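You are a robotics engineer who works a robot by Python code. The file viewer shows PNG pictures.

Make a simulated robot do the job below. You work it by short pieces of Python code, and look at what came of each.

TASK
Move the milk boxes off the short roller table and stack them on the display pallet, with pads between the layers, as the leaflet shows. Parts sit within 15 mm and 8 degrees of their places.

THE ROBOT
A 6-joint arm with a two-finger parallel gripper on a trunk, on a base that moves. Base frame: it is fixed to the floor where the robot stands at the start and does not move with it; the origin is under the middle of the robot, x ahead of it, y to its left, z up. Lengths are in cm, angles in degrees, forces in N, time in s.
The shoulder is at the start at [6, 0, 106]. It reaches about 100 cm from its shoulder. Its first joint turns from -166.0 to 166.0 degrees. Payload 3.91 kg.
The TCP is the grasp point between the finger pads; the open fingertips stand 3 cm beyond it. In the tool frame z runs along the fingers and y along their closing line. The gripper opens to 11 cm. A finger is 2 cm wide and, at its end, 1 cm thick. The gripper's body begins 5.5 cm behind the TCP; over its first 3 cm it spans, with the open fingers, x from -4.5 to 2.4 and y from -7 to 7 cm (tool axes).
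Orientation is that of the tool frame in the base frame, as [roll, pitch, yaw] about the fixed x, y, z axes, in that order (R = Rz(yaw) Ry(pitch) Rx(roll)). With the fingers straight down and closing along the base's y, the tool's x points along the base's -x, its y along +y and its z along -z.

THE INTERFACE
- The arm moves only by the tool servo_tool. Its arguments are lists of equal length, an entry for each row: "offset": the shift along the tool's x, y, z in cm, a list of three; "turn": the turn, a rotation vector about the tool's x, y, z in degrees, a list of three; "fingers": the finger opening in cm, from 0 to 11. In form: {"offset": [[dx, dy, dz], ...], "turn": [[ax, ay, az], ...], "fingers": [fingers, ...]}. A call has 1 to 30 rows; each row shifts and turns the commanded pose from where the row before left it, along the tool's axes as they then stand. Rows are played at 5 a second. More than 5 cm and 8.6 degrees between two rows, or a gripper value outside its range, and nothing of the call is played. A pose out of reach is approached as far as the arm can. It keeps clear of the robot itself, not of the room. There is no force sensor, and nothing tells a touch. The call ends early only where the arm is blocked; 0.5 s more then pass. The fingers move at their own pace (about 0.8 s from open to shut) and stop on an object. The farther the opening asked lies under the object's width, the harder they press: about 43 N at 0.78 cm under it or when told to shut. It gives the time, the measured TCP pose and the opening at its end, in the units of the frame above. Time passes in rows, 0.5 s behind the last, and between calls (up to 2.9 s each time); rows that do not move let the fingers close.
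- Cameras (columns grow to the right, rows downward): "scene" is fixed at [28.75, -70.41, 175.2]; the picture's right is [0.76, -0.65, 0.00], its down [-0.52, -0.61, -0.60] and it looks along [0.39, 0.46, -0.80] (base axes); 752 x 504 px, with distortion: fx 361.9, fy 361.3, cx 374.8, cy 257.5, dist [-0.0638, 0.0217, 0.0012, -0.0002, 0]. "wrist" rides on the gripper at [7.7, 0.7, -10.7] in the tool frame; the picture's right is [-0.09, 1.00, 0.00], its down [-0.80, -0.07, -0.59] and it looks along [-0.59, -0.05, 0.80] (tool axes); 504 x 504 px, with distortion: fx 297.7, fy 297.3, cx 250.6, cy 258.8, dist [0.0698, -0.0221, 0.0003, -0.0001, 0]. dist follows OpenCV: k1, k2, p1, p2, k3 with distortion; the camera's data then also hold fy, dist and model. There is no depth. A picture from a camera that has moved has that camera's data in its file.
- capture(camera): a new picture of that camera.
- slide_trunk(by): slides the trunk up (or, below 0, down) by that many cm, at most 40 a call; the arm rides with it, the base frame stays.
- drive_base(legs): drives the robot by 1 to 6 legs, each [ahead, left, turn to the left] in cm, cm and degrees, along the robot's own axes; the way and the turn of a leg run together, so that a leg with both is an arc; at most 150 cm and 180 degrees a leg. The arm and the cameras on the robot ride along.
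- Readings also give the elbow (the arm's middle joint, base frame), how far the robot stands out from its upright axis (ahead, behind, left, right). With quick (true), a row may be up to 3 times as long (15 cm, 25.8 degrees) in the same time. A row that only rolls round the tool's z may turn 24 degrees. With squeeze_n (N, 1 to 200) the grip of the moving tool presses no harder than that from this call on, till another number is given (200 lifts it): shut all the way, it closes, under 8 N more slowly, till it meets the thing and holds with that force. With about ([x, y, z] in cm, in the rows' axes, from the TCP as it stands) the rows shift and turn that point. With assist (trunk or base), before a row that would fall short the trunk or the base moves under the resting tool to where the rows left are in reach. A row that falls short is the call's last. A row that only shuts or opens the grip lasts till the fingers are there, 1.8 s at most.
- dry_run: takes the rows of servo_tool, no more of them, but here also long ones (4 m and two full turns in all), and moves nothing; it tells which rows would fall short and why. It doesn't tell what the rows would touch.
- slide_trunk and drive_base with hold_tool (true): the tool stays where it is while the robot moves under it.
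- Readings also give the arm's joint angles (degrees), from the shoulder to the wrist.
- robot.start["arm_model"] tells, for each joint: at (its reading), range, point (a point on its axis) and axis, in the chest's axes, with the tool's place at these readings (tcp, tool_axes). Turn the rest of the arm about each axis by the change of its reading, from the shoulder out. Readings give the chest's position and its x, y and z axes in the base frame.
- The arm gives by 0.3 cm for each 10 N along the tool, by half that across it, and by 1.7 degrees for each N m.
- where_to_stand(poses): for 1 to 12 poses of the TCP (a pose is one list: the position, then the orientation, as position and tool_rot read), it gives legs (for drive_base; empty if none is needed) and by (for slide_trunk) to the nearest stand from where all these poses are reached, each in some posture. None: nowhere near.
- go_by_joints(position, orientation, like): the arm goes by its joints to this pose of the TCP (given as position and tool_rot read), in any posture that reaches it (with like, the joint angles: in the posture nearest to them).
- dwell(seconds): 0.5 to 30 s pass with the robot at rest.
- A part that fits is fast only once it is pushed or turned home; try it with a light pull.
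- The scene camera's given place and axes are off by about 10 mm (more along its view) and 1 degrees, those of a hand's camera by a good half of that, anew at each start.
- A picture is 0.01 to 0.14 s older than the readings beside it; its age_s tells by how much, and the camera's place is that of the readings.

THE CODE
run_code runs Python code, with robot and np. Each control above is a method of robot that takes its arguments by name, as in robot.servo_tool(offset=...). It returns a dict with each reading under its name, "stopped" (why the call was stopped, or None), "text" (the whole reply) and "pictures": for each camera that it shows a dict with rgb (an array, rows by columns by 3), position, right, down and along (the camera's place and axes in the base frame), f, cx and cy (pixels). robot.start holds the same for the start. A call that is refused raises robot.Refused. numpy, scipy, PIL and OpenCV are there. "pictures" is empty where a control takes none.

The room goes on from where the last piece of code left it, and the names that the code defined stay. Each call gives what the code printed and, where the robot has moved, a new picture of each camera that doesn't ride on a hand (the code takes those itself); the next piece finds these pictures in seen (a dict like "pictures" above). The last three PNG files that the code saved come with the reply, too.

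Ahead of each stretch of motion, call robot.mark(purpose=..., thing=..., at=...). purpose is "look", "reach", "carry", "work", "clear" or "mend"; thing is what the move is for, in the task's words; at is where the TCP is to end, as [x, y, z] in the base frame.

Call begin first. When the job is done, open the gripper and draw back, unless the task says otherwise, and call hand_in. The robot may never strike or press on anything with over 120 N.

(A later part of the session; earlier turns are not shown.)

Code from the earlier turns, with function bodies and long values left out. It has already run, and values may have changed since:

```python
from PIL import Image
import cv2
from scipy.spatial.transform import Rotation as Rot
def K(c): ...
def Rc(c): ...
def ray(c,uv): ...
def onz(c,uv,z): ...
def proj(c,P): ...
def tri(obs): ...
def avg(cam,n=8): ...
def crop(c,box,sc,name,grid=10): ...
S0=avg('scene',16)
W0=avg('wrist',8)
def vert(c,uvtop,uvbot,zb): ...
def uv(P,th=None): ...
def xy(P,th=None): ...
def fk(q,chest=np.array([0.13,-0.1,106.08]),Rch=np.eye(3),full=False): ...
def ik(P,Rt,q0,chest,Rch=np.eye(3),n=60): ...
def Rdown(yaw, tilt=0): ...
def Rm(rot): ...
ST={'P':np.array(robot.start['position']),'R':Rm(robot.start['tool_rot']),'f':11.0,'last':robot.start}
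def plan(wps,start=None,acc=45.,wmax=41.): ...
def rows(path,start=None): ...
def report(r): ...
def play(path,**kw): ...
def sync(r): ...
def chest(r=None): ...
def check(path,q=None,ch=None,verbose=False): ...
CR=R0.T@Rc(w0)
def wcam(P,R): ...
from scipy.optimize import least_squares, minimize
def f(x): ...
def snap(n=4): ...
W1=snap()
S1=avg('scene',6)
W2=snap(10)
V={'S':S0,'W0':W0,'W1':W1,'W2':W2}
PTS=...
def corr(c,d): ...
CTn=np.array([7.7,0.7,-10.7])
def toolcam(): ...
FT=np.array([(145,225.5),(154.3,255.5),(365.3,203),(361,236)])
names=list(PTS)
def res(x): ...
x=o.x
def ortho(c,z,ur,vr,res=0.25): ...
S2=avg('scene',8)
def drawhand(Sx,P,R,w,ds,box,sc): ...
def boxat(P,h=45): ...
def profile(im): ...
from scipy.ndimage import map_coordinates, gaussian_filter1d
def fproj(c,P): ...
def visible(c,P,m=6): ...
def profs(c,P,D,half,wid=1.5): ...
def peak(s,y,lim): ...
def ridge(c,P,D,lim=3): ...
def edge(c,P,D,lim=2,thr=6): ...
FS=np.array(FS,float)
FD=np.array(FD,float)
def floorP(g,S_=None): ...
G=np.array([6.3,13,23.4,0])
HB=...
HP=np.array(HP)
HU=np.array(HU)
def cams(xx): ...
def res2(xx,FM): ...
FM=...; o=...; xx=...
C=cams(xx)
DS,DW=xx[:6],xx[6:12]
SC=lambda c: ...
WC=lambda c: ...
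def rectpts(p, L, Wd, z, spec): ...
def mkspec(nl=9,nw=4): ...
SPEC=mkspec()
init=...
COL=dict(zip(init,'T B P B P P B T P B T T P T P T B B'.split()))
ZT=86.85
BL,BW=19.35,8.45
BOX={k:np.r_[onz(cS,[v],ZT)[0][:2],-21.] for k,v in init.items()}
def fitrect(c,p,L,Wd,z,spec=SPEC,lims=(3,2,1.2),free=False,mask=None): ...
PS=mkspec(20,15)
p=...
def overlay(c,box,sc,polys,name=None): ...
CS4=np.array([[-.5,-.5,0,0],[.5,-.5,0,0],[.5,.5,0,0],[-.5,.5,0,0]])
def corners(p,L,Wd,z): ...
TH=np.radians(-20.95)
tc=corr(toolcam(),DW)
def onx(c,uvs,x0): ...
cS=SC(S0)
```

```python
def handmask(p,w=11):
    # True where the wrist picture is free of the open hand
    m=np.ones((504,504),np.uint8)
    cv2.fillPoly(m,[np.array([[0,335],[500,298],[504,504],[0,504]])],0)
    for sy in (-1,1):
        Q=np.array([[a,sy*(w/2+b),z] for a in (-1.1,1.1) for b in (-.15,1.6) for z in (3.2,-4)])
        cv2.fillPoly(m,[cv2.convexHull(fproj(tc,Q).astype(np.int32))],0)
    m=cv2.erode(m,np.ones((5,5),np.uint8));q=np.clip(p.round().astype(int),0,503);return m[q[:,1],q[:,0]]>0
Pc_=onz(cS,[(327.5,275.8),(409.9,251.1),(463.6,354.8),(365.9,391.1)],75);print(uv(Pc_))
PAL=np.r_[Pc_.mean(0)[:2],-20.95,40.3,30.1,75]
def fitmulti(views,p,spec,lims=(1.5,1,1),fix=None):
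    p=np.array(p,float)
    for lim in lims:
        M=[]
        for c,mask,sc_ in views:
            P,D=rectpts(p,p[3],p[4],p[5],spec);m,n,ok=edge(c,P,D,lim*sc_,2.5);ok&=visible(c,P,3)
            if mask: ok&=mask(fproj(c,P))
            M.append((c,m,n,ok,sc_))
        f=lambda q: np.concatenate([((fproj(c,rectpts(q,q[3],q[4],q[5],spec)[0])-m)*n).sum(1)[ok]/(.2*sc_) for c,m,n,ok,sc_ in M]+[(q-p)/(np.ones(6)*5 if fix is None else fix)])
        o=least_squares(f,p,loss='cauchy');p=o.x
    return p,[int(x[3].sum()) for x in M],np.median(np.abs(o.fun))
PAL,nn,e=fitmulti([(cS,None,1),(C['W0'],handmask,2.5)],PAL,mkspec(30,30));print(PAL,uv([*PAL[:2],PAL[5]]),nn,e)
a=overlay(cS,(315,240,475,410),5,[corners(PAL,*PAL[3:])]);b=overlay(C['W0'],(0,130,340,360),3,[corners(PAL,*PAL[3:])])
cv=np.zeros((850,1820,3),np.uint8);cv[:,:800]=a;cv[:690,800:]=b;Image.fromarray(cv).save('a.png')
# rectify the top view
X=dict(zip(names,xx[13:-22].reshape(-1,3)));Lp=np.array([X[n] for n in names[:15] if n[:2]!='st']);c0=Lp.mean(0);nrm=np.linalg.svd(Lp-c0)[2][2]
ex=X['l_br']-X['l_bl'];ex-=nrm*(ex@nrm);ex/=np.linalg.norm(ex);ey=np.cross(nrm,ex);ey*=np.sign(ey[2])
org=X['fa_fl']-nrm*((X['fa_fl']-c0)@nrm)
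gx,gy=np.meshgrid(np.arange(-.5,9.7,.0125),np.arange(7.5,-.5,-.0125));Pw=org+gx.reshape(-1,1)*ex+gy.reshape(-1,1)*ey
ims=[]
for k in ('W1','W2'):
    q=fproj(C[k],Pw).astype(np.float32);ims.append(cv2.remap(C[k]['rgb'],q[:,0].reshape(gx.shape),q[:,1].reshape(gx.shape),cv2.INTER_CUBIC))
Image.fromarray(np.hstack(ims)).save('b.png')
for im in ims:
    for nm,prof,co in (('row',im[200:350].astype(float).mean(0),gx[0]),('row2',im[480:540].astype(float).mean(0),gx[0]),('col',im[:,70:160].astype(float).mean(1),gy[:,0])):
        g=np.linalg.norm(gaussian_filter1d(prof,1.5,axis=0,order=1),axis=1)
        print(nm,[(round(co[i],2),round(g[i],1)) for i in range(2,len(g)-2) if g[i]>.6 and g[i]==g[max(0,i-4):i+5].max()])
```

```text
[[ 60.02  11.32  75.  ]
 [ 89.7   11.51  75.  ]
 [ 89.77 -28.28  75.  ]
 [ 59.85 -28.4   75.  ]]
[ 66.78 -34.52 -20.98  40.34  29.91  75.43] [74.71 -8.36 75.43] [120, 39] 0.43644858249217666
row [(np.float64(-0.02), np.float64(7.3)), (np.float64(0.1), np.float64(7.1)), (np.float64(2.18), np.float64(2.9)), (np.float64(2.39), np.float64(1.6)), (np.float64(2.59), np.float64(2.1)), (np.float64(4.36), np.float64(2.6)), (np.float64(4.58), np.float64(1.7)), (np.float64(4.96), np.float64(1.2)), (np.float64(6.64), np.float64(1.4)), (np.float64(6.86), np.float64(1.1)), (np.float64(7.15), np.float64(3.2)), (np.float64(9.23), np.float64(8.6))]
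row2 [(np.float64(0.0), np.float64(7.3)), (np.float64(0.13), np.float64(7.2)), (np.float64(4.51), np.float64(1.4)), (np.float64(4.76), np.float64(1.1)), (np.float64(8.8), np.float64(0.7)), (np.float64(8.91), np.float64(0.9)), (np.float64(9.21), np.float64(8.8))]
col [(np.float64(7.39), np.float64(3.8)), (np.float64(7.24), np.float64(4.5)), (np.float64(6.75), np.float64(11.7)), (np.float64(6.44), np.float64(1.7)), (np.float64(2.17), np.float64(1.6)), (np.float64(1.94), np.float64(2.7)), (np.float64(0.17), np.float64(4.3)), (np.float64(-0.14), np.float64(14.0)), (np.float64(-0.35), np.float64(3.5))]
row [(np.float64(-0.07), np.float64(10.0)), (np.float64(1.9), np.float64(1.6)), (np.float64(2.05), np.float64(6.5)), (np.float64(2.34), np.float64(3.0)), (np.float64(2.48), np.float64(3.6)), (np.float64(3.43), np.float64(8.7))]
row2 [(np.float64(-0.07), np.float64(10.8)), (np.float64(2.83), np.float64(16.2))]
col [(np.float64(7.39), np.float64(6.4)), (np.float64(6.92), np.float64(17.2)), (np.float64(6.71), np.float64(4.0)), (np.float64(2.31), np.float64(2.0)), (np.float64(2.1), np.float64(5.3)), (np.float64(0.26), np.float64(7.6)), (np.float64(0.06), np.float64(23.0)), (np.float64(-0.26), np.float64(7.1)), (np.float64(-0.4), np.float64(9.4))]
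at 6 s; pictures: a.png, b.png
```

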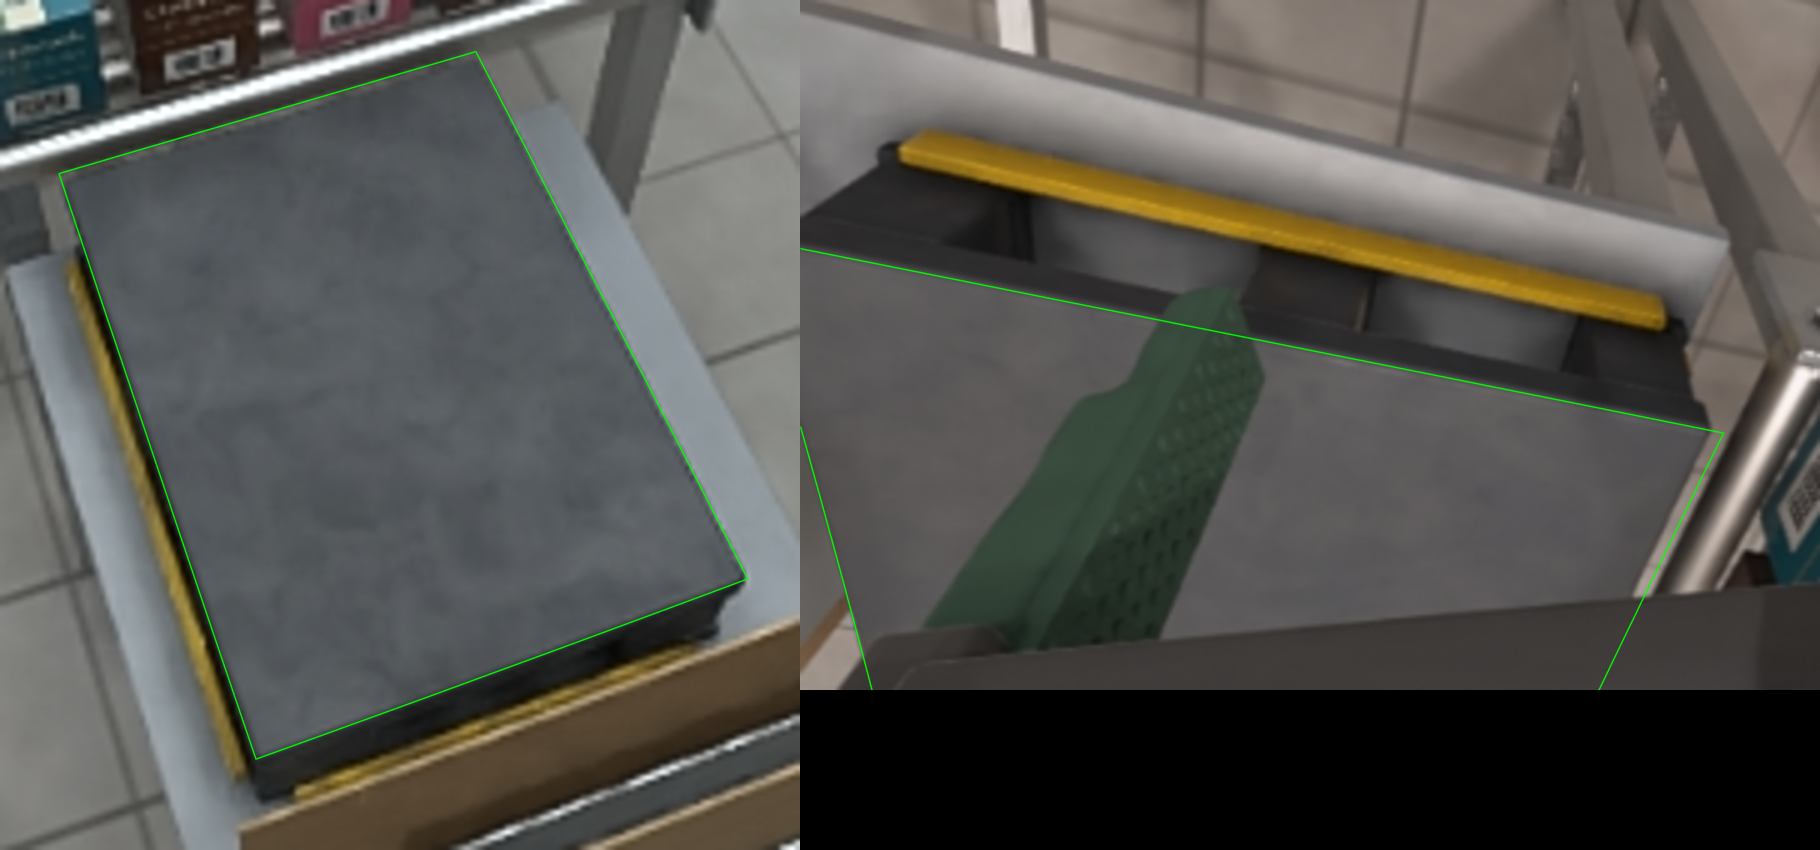

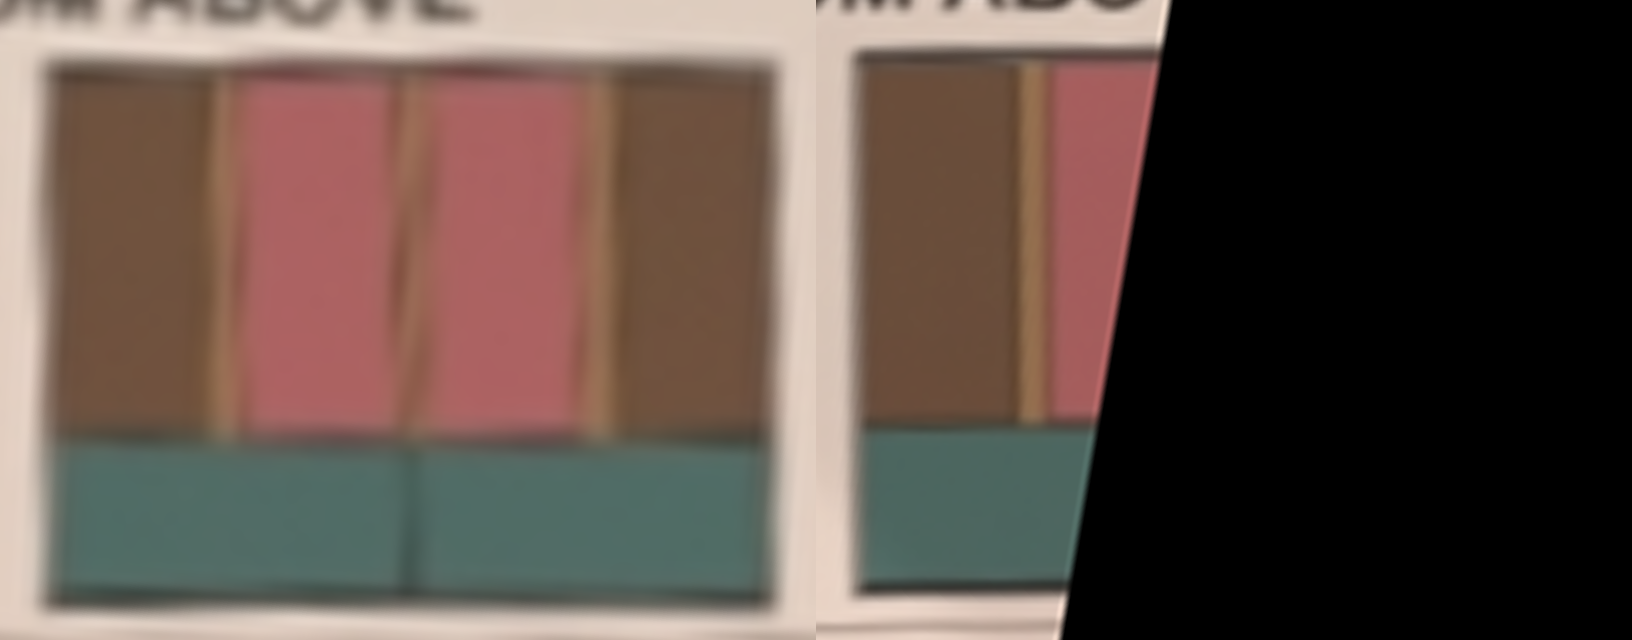

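```python
BL,BW,BH=19.5,8.5,10.5
BOX[(4,3)]=fitrect(cS,np.r_[xy([81.7,89.05,0])[:2],-21],BL,BW,ZT,lims=(1.5,1.2))[0][:3];print(uv([*BOX[(4,3)][:2],0]),BOX[(4,3)][2])
_plan=plan
def plan(wps,start=None,**kw):
    st=start or ST;path=_plan(wps,start,**kw)
    # the opening changes in one step, at the start of the leg that asks for it
    vals=[st['f']]
    for w in wps: vals.append(w.get('f',vals[-1]))
    vals=[v for i,v in enumerate(vals) if i==0 or v!=vals[i-1]];out=[];j=0
    for p,r,g in path:
        while j+1<len(vals) and not(min(vals[j-1] if j else vals[0],vals[j])-1e-6<=g<=max(vals[j-1] if j else vals[0],vals[j])+1e-6): j+=1
        out.append((p,r,vals[j]))
    return out
THD=np.degrees(TH)
def gpose(k,tilt=0,dz=0.1): 
    b=BOX[k];return np.array([b[0],b[1],ZT+dz]),Rdown(b[2]+90,tilt)
UP=np.array([0,0,1.])
k=(2,3);Pg,Rg=gpose(k)
p=plan([dict(P=Pg+UP*15+xy([3,0,0]),R=Rdown(BOX[k][2]+80,3),f=9.7,r=8),dict(P=Pg+UP*7,R=Rg)])
check(p)
robot.mark(purpose='reach',thing='whole milk box (teal)',at=Pg.round(1).tolist())
r=play(p)
W3=snap();S3=avg('scene',4)
c=WC(W3)
def allboxes(): return [corners(b,BL,BW,ZT) for b in BOX.values()]
overlay(c,(0,0,504,360),3,[q for q in allboxes() if visible(c,q,-150).all()],'a.png')
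mk=lambda p:handmask(p,9.7)
for kk in BOX:
    if visible(c,corners(BOX[kk],BL,BW,ZT),0).sum()>=2:
        q,e,n=fitrect(c,BOX[kk],BL,BW,ZT,mkspec(20,10),lims=(8,5,3),mask=mk);print(kk,uv([*(q[:2]-BOX[kk][:2]),0]),round(q[2]-BOX[kk][2],2),e,n)
```

```text
[81.8  89.04  0.  ] -21.503940469997374
rows 14 max ik err 0.01 min [-10.  48.   0.  27. -11.  58. -60.] max [-5. 60.  0. 72.  3. 69. 21.] max step [1. 2. 0. 6. 3. 5. 8.]
t 9.6 uv [81.6  46.06 94.06] err [-0.16 -0.3   0.11] rot err [-0.    0.1  -0.04] w 9.7 q [-9.8, 49.4, 0.0, 72.1, 0.1, 58.4, -60.2] stopped None
(2, 2) [-0.33  0.02  0.  ] -0.33 0.33963654506497537 24
(2, 3) [-0.22  0.01  0.  ] -0.13 0.24716662533969586 48
(2, 4) [-0.17 -0.03  0.  ] -0.37 0.2385159591314946 31
(3, 1) [0. 0. 0.] 0.0 0.0 0
(3, 2) [0. 0. 0.] 0.0 0.0 0
(3, 3) [0. 0. 0.] 0.0 0.0 0
(3, 4) [0. 0. 0.] 0.0 0.0 0
(3, 5) [0. 0. 0.] 0.0 0.0 0
(4, 1) [0. 0. 0.] 0.0 0.0 0
(4, 2) [0. 0. 0.] 0.0 0.0 0
(4, 3) [0. 0. 0.] 0.0 0.0 0
at 10 s; pictures: scene, a.png
```

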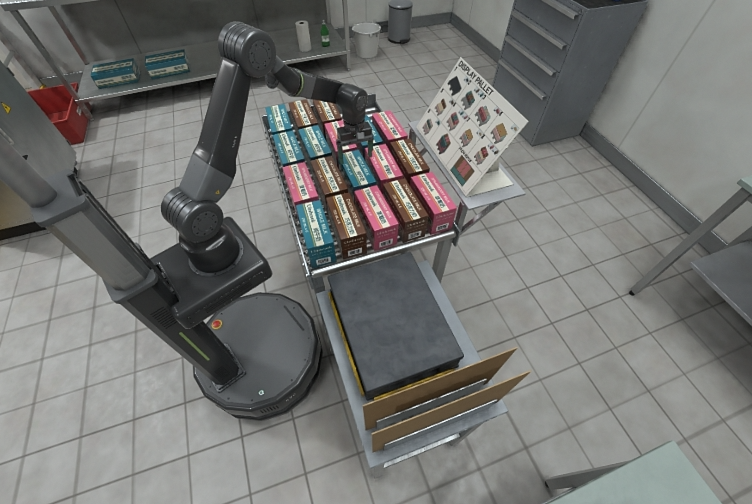

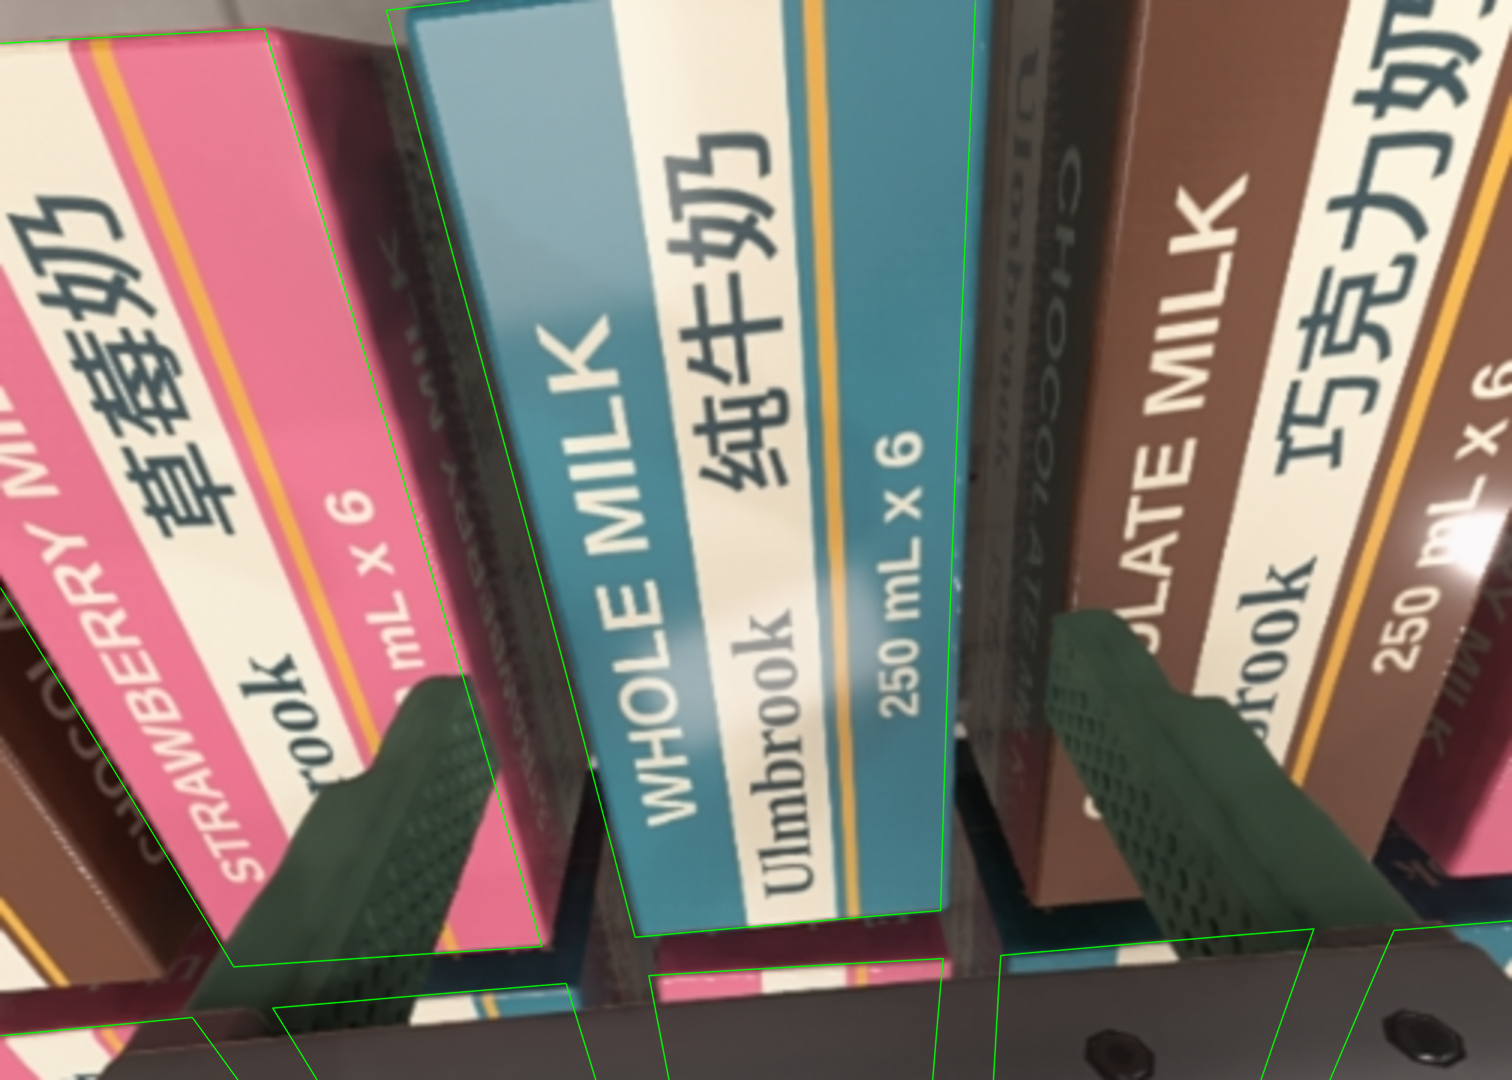

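```python
def campose(c):
    R=Rc(c)@CR.T;return c['position']-R@CTn,R
W0['Pc']=W0['P'];W0['Rc']=W0['R']
for c in (W0,W1,W2,W3):
    P,R=campose(c);print('cam-cmd',uv(P-c['Pc']),'read-cmd',uv(c['P']-c['Pc']),'rot',uv(np.degrees(Rot.from_matrix(R@c['Rc'].T).as_rotvec())),uv(np.degrees(Rot.from_matrix(c['R']@c['Rc'].T).as_rotvec())))
c=WC(W3)
for kk in [(2,2),(2,3),(2,4)]:
    q,e,n=fitrect(c,BOX[kk],BL,BW,ZT,mkspec(20,10),lims=(8,5,3),mask=mk,free=True);print(kk,uv([*q[:2],0]),q[2:],e,n)
print(fitrect(WC(W1),BOX[(1,4)],BL,BW,ZT,mkspec(20,10),lims=(5,3,2),free=True),fitrect(WC(W1),BOX[(1,5)],BL,BW,ZT,mkspec(20,10),lims=(5,3,2),free=True))
print(onx(tc,[(351.5,205.5),(157,225.3)],.96))
print(ST['last']['text'])
```

```text
cam-cmd [ 0.05  0.2  -0.28] read-cmd [0. 0. 0.] rot [ 0.  0. -0.] [0. 0. 0.]
cam-cmd [-0.01  0.12 -0.25] read-cmd [-0.07  0.13 -0.06] rot [ 0.08 -0.08  0.08] [ 0.23 -0.    0.2 ]
cam-cmd [-0.12  0.02 -0.11] read-cmd [0. 0. 0.] rot [-0.1  -0.06 -0.09] [0. 0. 0.]
cam-cmd [-0.11 -0.18 -0.05] read-cmd [-0.16 -0.3   0.11] rot [0.11 0.01 0.03] [-0.    0.1  -0.04]
(2, 2) [70.79 44.85  0.  ] [-19.56  22.51   8.41] 0.1260752095472329 22
(2, 3) [81.55 46.74  0.  ] [-20.21  18.77   8.56] 0.0827520362417293 46
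(2, 4) [92.3  46.37  0.  ] [-22.63  19.53   8.58] 0.08473299280485437 33
(array([ 95.31,  -9.72, -19.77,  19.44,   8.44]), np.float64(0.12030712586866785), np.int64(60)) (array([105.27, -13.55, -20.14,  19.43,   8.58]), np.float64(0.11069777545886417), np.int64(59))
[[ 0.96  4.99  2.88]
 [ 0.96 -4.79  2.89]]
time_s: 9.6
position: [92.68, 13.84, 94.06]
tool_rot: [179.9, 0.0, -110.2]
width: 9.7
joint angles: [-9.8, 49.4, 0.0, 72.1, 0.1, 58.4, -60.2]
elbow: [64.04, 15.55, 137.67]
joints allow a turn about the tool's z of: [230.0, -110.0]
trunk travel left (down, up): [-47.5, 6.5]
robot x, y, heading: [28.41, 10.46, -0.3]
stands out: [70.3, 28.0, 28.0, 28.0]
chest position: [29.06, 10.47, 105.9]
chest axes: [[1.0, -0.0016, -0.0016], [0.0016, 1.0, -0.0003], [0.0016, 0.0003, 1.0]]
at 10 s; pictures: none, as the robot has not moved
```

```python
ST['P']=ST['P']+xy([-.1,-.2,.05])
DW=DW+np.array([-.1,0,0,0,0,0]);tc=corr(toolcam(),DW)
for kk in BOX: BOX[kk][:2]+=xy([-.08,0,0])[:2]
PC=np.array([74.85,-8.45]);PZ=75.0
def hold(f,n=1): return [(ST['P'].copy(),ST['R'].copy(),f)]*n
def then(path,f,n=1): return path+[(path[-1][0],path[-1][1],f)]*n
def endof(path): return dict(P=path[-1][0],R=path[-1][1],f=path[-1][2])
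Pg,Rg=gpose(k)
p=then(plan([dict(P=Pg,R=Rg,v=12)]),7.4)
r=play(p)
W4=snap(2);Image.fromarray(W4['rgb']).save('a.png')
```

```text
t 11.5 uv [81.72 46.33 86.95] err [ 0.04 -0.03  0.  ] rot err [-0.2  -0.    0.16] w 8.61 q [-10.0, 56.1, 0.0, 73.1, 0.1, 50.8, -59.9] stopped None
at 12 s; pictures: scene, a.png
```

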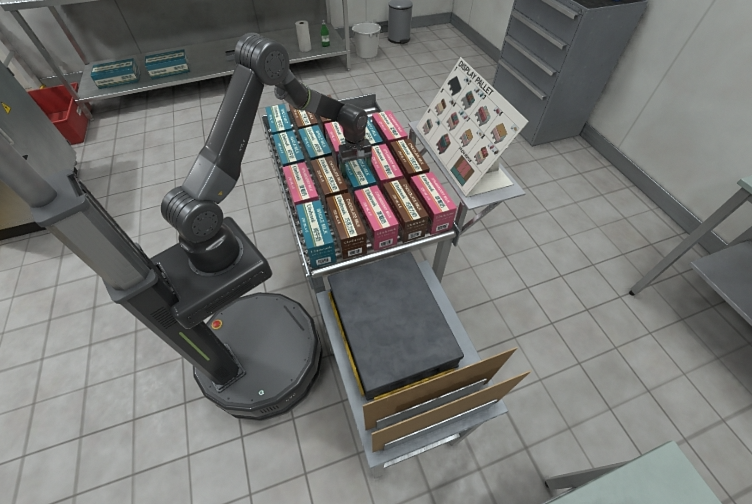

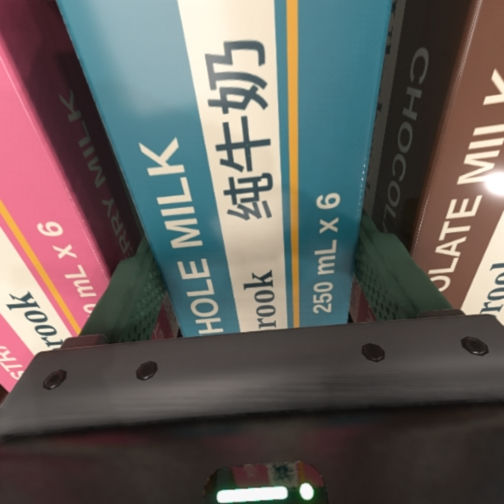

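```python
BW=8.6
def U(u,v,z): return xy([u,v,z])
V4=[-15.75,-5.25,5.25,15.75];V2=[-10.1,10.1]
zp=PZ+BH+0.1
Pp=U(PC[0]+5.1,PC[1]+V4[0],zp);Rp=Rdown(THD)
P0=ST['P']
p=plan([dict(P=P0+UP*15,r=4,v=20),dict(P=U(80.3,2,101.5),R=Rdown(THD+15),r=12),dict(P=Pp+UP*10,R=Rp,r=6),dict(P=Pp+UP*3,v=14)])
check(p)
robot.mark(purpose='carry',thing='whole milk box (teal) to the pallet, layer 1',at=Pp.round(1).tolist())
r=play(p)
W5=snap();S5=avg('scene',6)
def held(P,R,dz=0.1):
    Q=np.array([[a*BL/2,b*BW/2,dz] for a,b in ((-1,-1),(1,-1),(1,1),(-1,1))]);return [P+Q@R.T,P+(Q+[0,0,BH])@R.T]
hb=held(W5['P'],W5['R'])
overlay(WC(W5),(0,0,504,360),3,[corners(PAL,*PAL[3:])]+hb,'a.png')
overlay(SC(S5),(300,220,540,460),5,[corners(PAL,*PAL[3:])]+hb,'b.png');
```

```text
rows 23 max ik err 0.01 min [-10.  37.   0.  46.   0.  52. -60.] max [ 58.  67.   0.  80.   0.  72. -31.] max step [5. 4. 0. 6. 0. 5. 4.]
t 17.3 uv [ 79.8  -24.13  88.59] err [-0.15  0.07 -0.01] rot err [-0.2   0.1   0.15] w 8.61 q [57.7, 66.0, 0.0, 47.0, -0.2, 66.8, -36.8] stopped None
at 17 s; pictures: scene, a.png, b.png
```

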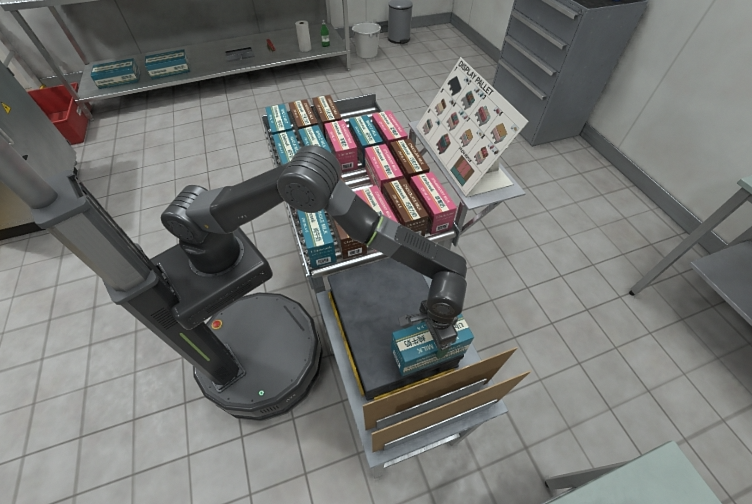

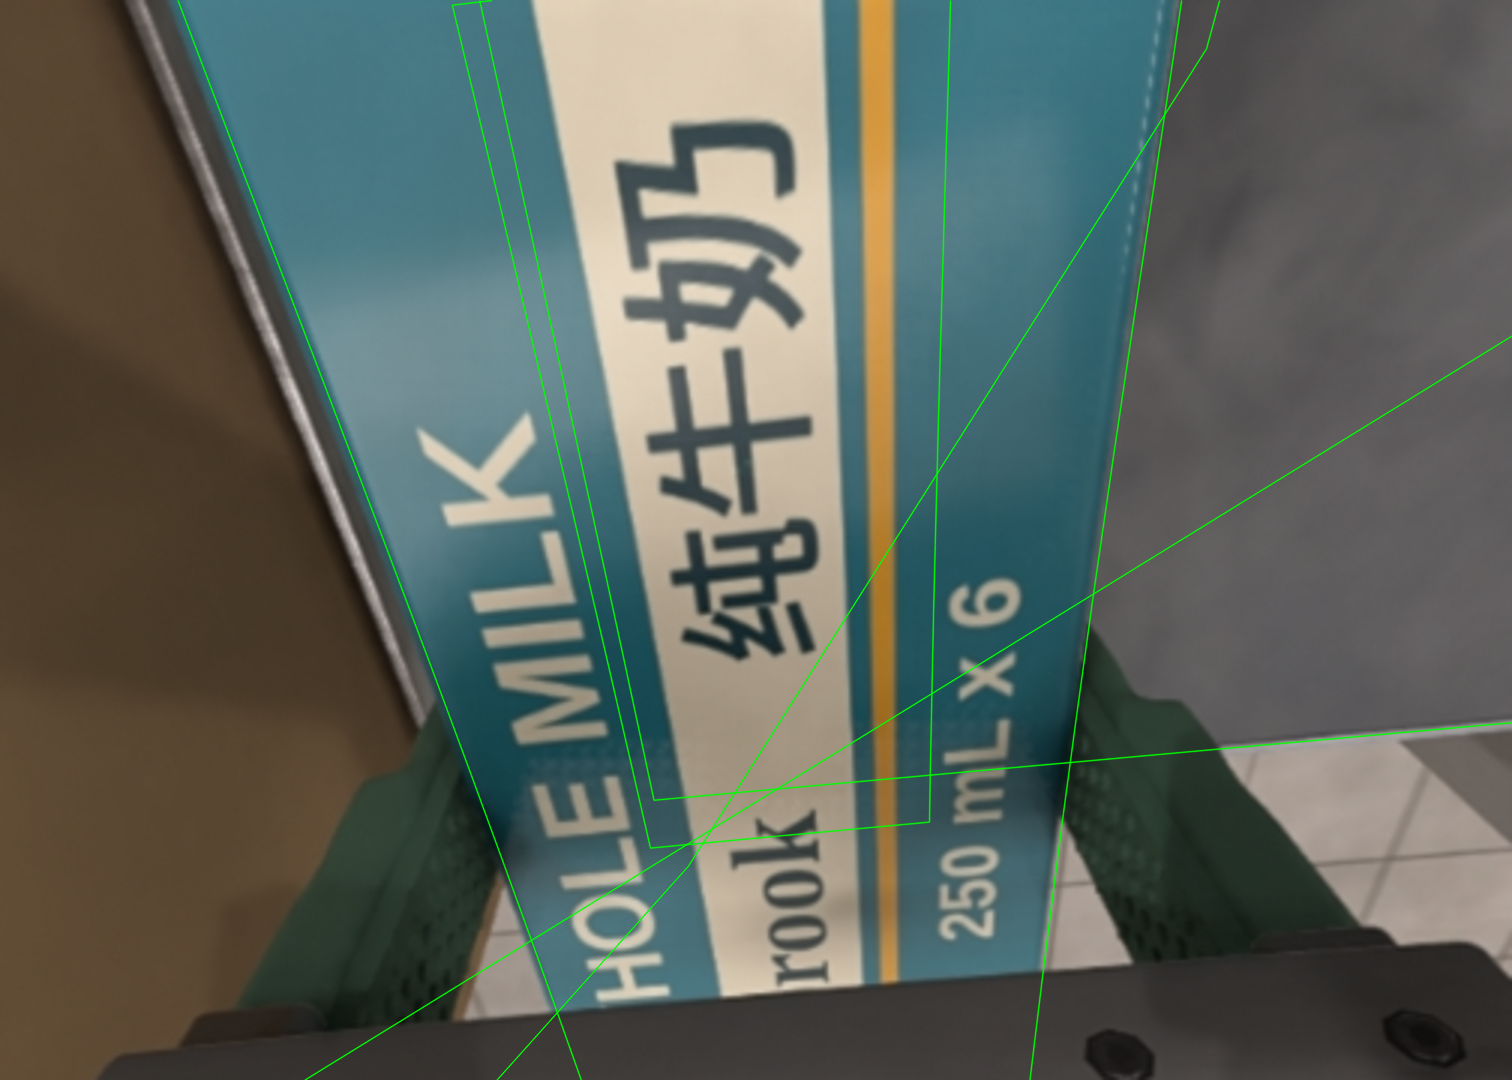

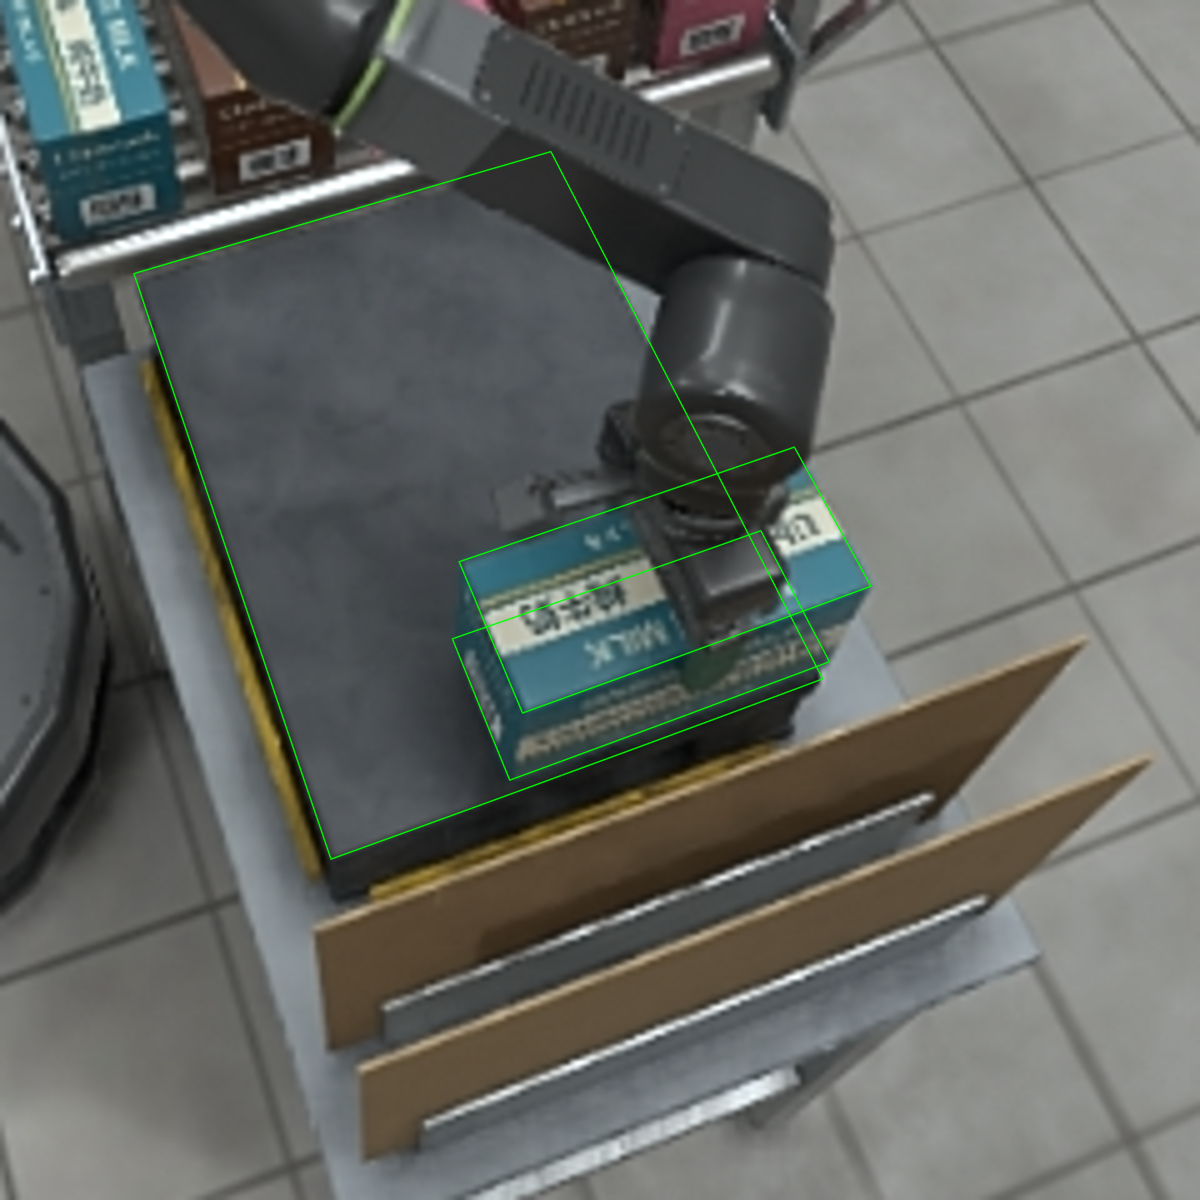

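```python
r=play(plan([dict(P=Pp-UP*.2,v=7)]))
W6=snap();S6=avg('scene',6)
hb=held(W6['P'],W6['R'])
print(campose(W6)[0]-ST['P'])
PAL0=np.r_[U(*PC,0)[:2],THD,40,30,PZ]
overlay(WC(W6),(0,0,504,360),3,[corners(PAL0,*PAL0[3:])],'a.png')
crop(S6,(370,290,490,400),10,'b.png',0)
print(np.abs(W6['rgb'][20:300,200:330].astype(float)-W5['rgb'][20:300,200:330]).mean())
def inhand(a,b):
    ga=cv2.cvtColor(a['rgb'],cv2.COLOR_RGB2GRAY);gb=cv2.cvtColor(b['rgb'],cv2.COLOR_RGB2GRAY)
    m=np.zeros_like(ga);m[20:320,170:345]=255
    p=cv2.goodFeaturesToTrack(ga,60,.05,6,mask=m);q,s,_=cv2.calcOpticalFlowPyrLK(ga,gb,p,None,winSize=(15,15))
    d=(q-p).reshape(-1,2);return np.median(d,0),np.median(np.abs(d),0)
print(inhand(W4,W5),inhand(W5,W6))
```

```text
t 18.2 uv [ 79.84 -24.22  86.68] err [-0.11 -0.02  1.28] rot err [-0.1   0.1   0.15] w 8.59 q [57.7, 68.0, 0.0, 46.5, -0.1, 65.5, -36.8] stopped None
[-0.17  0.14  1.26]
2.730540293040293
(array([-0.02, -0.04], dtype=float32), array([0.14, 0.17], dtype=float32)) (array([ 0.1, -0.1], dtype=float32), array([0.1 , 0.11], dtype=float32))
at 18 s; pictures: scene, a.png, b.png
```

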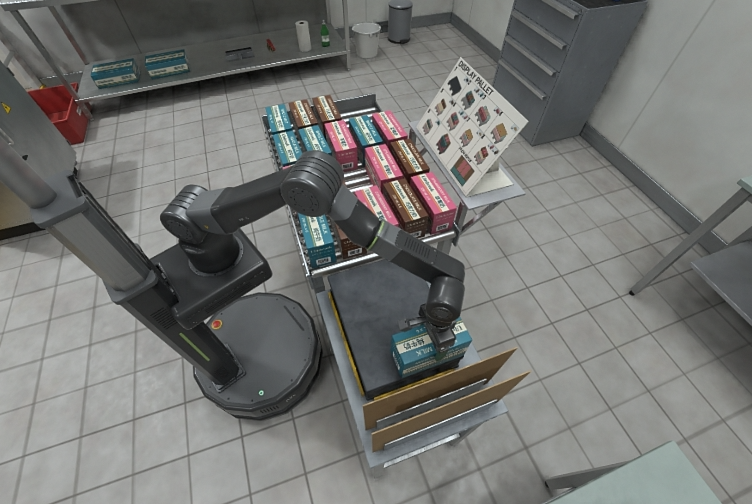

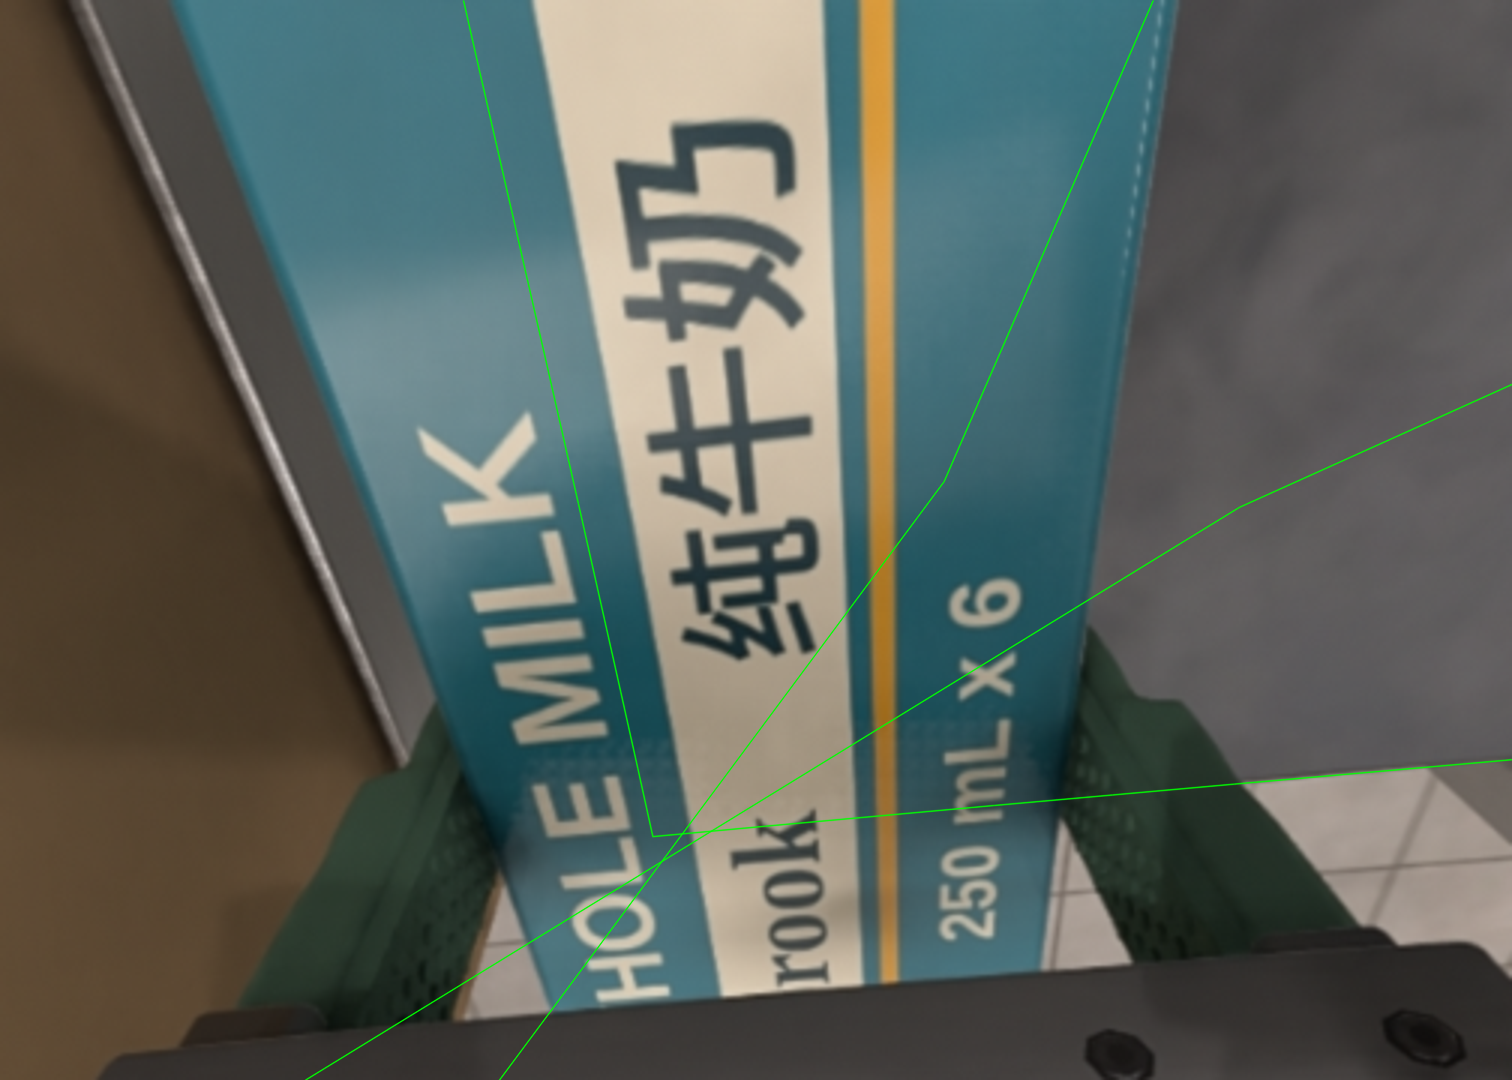

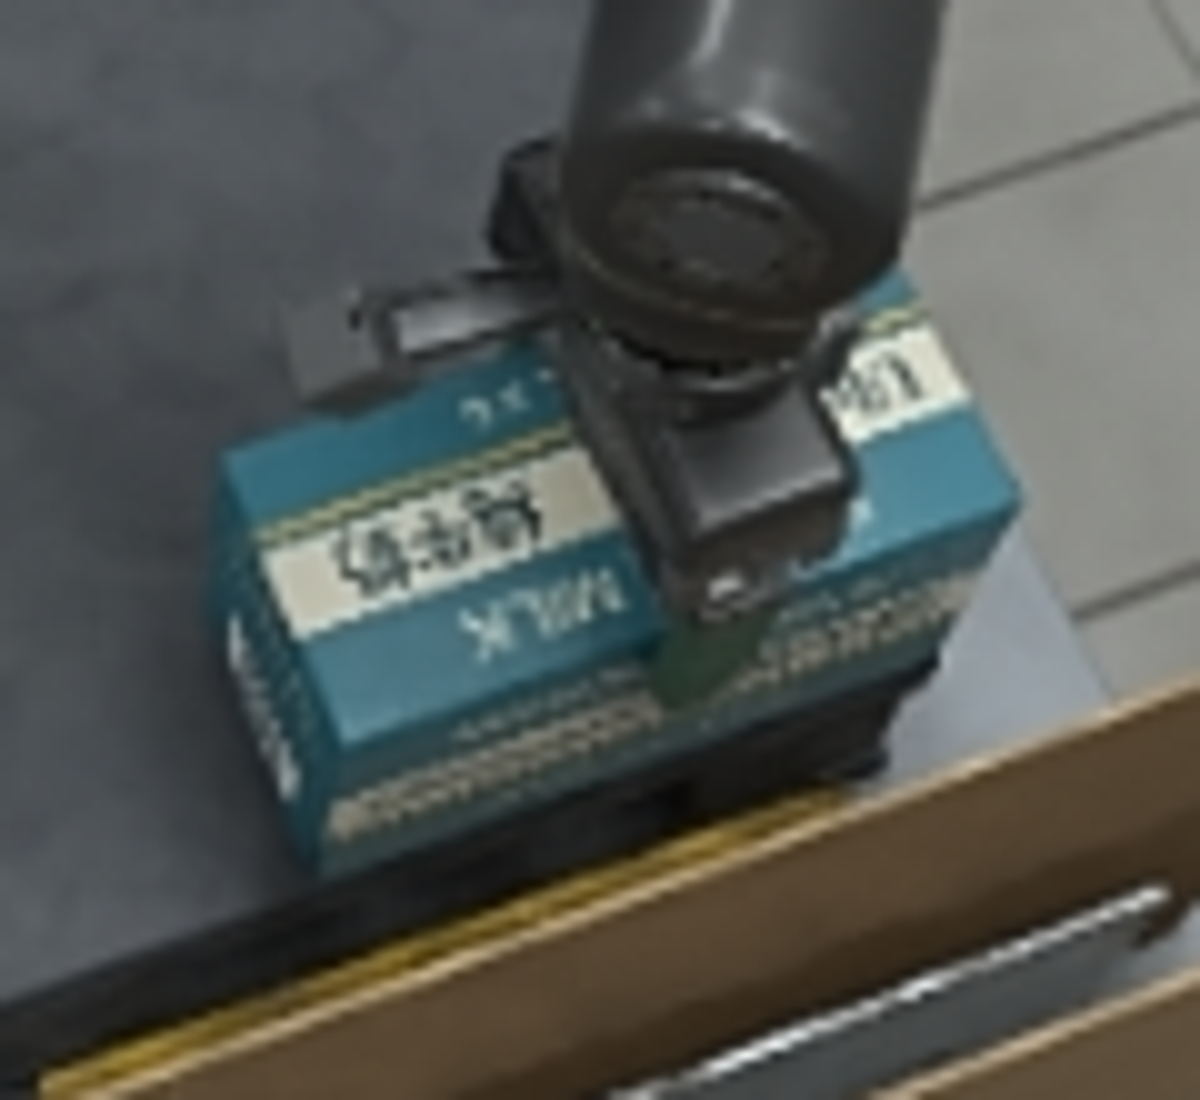

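```python
c6=SC(S6)
T=onz(c6,[(404,364.5)],86.7)[0];d=ray(c6,(401,377.3))[0];t=np.dot(T[:2]-c6['position'][:2],d[:2])/np.dot(d[:2],d[:2]);print(uv(T),uv(c6['position']+t*d))
T=onz(c6,[(471.5,338.7)],86.7)[0];d=ray(c6,(463.5,355))[0];t=np.dot(T[:2]-c6['position'][:2],d[:2])/np.dot(d[:2],d[:2]);print(uv(T),uv(c6['position']+t*d))
mr=lambda p:(p[:,0]>400)&(p[:,1]<275)&(p[:,1]>200)&handmask(p,8.6)
ms=lambda p:~((p[:,1]<280)&(p[:,0]<405)&(p[:,1]<276.5-(p[:,0]-327.5)*.3+1.5))
sp=mkspec(60,40)
PALb,nn,e=fitmulti([(cS,ms,1),(WC(W0),handmask,2.5),(WC(W5),mr,2),(WC(W6),mr,2)],PAL0,sp,lims=(1,1,.8));print(PALb,uv([*PALb[:2],PALb[5]]),nn,e)
a=overlay(cS,(315,240,475,410),5,[corners(PALb,*PALb[3:])]);b=overlay(WC(W0),(0,130,340,360),3,[corners(PALb,*PALb[3:])])
cv=np.zeros((850,1820,3),np.uint8);cv[:,:800]=a;cv[:690,800:]=b;Image.fromarray(cv).save('a.png')
```

```text
[ 70.2  -28.51  86.7 ] [ 70.09 -28.43  76.16]
[ 89.52 -28.18  86.7 ] [ 89.65 -28.37  75.17]
[ 66.67 -34.82 -20.94  39.69  29.85  75.44] [74.71 -8.68 75.44] [158, 74, 13, 11] 0.30437059736477523
at 18 s; pictures: a.png
```

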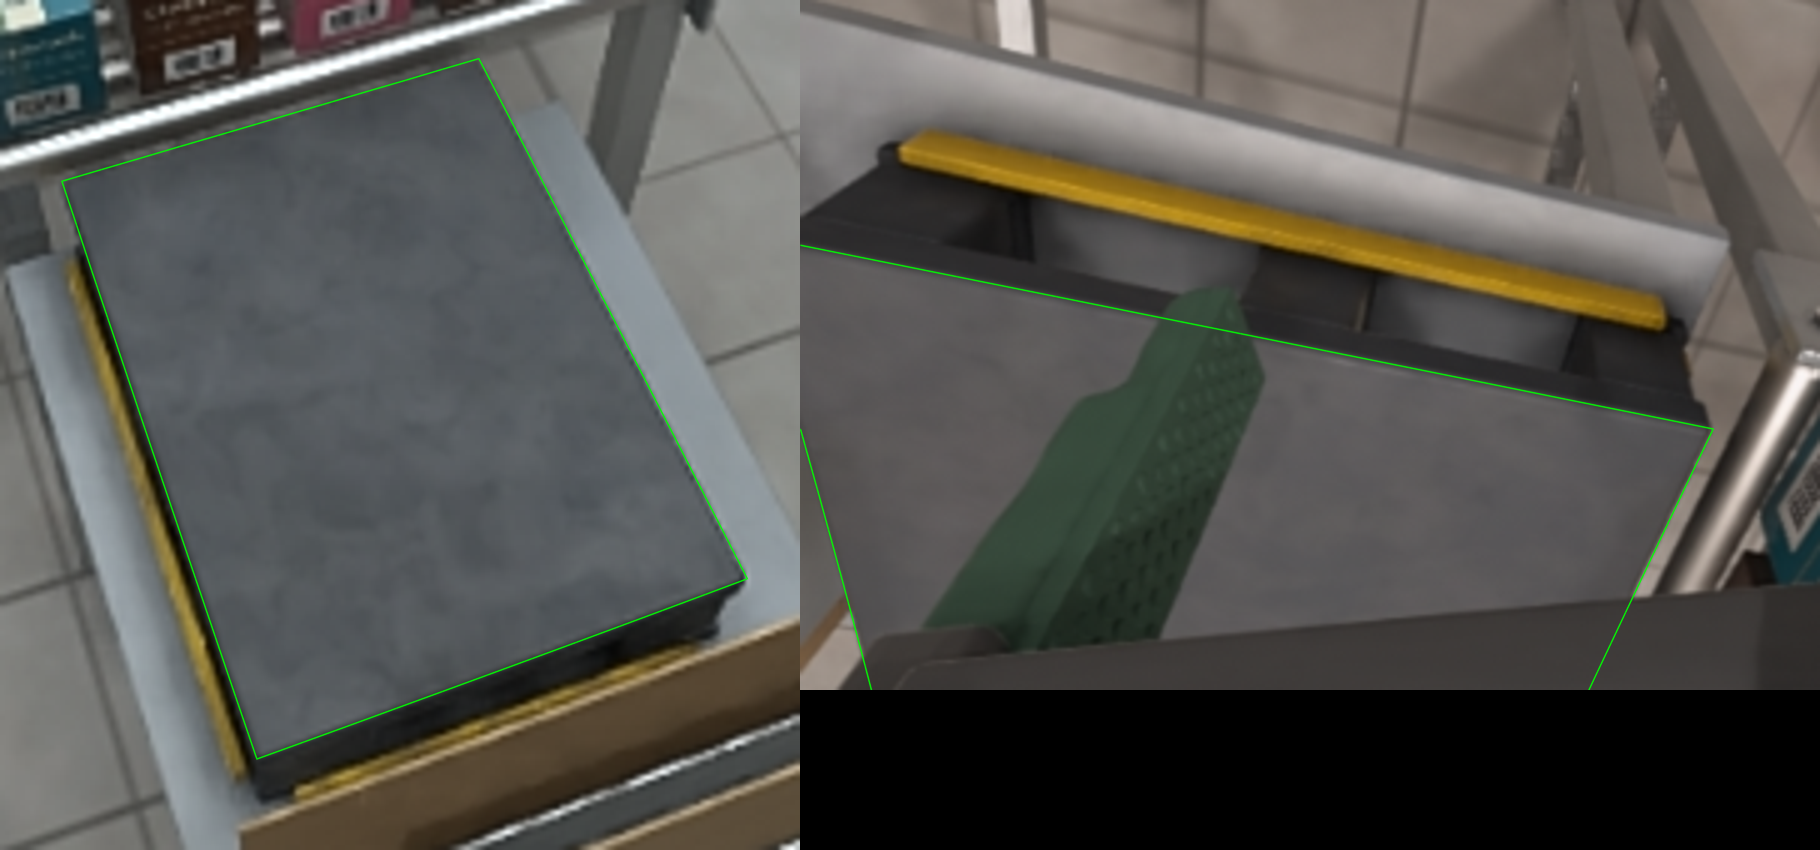

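```python
PC=np.array([74.72,-8.65]);PZ=75.5;BH=11.15
V4=[-15.55,-5.15,5.25,15.65];V2=[-10.15,10.15]
NAME={'T':'whole milk box (teal)','B':'chocolate milk box (brown)','P':'strawberry milk box (pink)'}
PLACED=[];CUR={}
def release(w=9.25,rise=5.5,pre=[]):
    Pe=(pre[-1][0] if pre else ST['P'])+UP*rise
    robot.mark(purpose='clear',thing=CUR['name'],at=Pe.round(1).tolist())
    p=then(pre,w) if pre else hold(w)
    p+=plan([dict(P=Pe,v=16)],start=endof(p));return play(p)
def remeasure(k):
    c=SC(avg('scene',4));q,e,n=fitrect(c,BOX[k],19.5,8.5,ZT,lims=(1.5,1.2))
    print('remeasure',k,uv([*(q[:2]-BOX[k][:2]),0])[:2],round(q[2]-BOX[k][2],2),'res',round(e,2),n);return q
def reachpath(k,tilt=0,via=[],zh=7,dz=0.1,start=None):
    Pg,Rg=gpose(k,tilt,dz);st=start or ST
    w=[dict(f=9.75,**v) for v in via]
    p=plan(w+[dict(P=Pg+UP*(zh+2),R=Rg,f=9.75,r=4.5),dict(P=Pg+UP*3.6,v=16),dict(P=Pg,v=11)],start=st)
    return then(p,7.5),Pg
def reach(k,tilt=0,via=[],**kw):
    p,Pg=reachpath(k,tilt,via,**kw);check(p)
    CUR.update(k=k,name=NAME[COL[k]],tilt=tilt)
    robot.mark(purpose='reach',thing=CUR['name'],at=Pg.round(1).tolist())
    r=play(p);CUR['W']=snap(1)
    e=np.array(r['position'])-ST['P']
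    assert 8.3<r['width']<8.85 and abs(e[2])<.45,'grip looks wrong'
    return r
def carrypath(Pp,Rp,via=[],zc=None,side=(0,1.5),start=None,lift=15.5,zdrop=None):
    st=start or ST;P0=st['P'];zc=zc or P0[2]+lift
    off=U(side[0],side[1],0)
    w=[dict(P=np.r_[P0[:2],max(zc,P0[2]+lift) if not via else P0[2]+lift],r=3.5,v=20)]+via
    w+=[dict(P=np.r_[(Pp+off)[:2],zdrop or zc],R=Rp,r=3.5),dict(P=Pp+UP*4,v=18,r=1.5),dict(P=Pp+UP*1.2,v=10),dict(P=Pp,v=5)]
    return plan(w,start=st)
def carry(Pp,Rp,layer,**kw):
    p=carrypath(Pp,Rp,**kw);check(p)
    robot.mark(purpose='carry',thing=CUR['name']+' to the pallet, layer %d'%layer,at=Pp.round(1).tolist())
    r=play(p);w=snap(1);print('slip px',inhand(CUR['W'],w)[1]);CUR['W2']=w
    PLACED.append((CUR['k'],Pp.copy(),np.array(r['position'])));return r
CUR['name']=NAME['T'];PLACED.append(((2,3),Pp.copy(),np.array(ST['last']['position'])))
remeasure((1,4))
release(9.75,pre=[(ST['P']+UP*1.1,ST['R'],7.4)])
W7=snap();
reach((1,4))
Image.fromarray(np.hstack([W7['rgb'],CUR['W']['rgb']])).save('a.png')
```

```text
remeasure (1, 4) [0.09 0.03] -0.1 res 0.03 26
t 20.0 uv [ 79.7  -24.08  92.22] err [-0.25  0.12  0.22] rot err [-0.1   0.2   0.15] w 9.79 q [57.7, 63.4, 0.0, 46.3, -0.1, 70.3, -36.8] stopped None
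rows 18 max ik err 0.01 min [ 12.  52.   0.  47.  -0.  58. -83.] max [ 57.  63.   0.  65.  -0.  70. -38.] max step [4. 2. 0. 4. 0. 3. 4.]
t 24.0 uv [92.49 25.15 86.98] err [0.1  0.12 0.03] rot err [ 0.11 -0.5  -0.17] w 8.58 q [12.4, 61.2, 0.0, 60.9, 0.0, 57.4, -82.6] stopped None
at 24 s; pictures: scene, a.png
```

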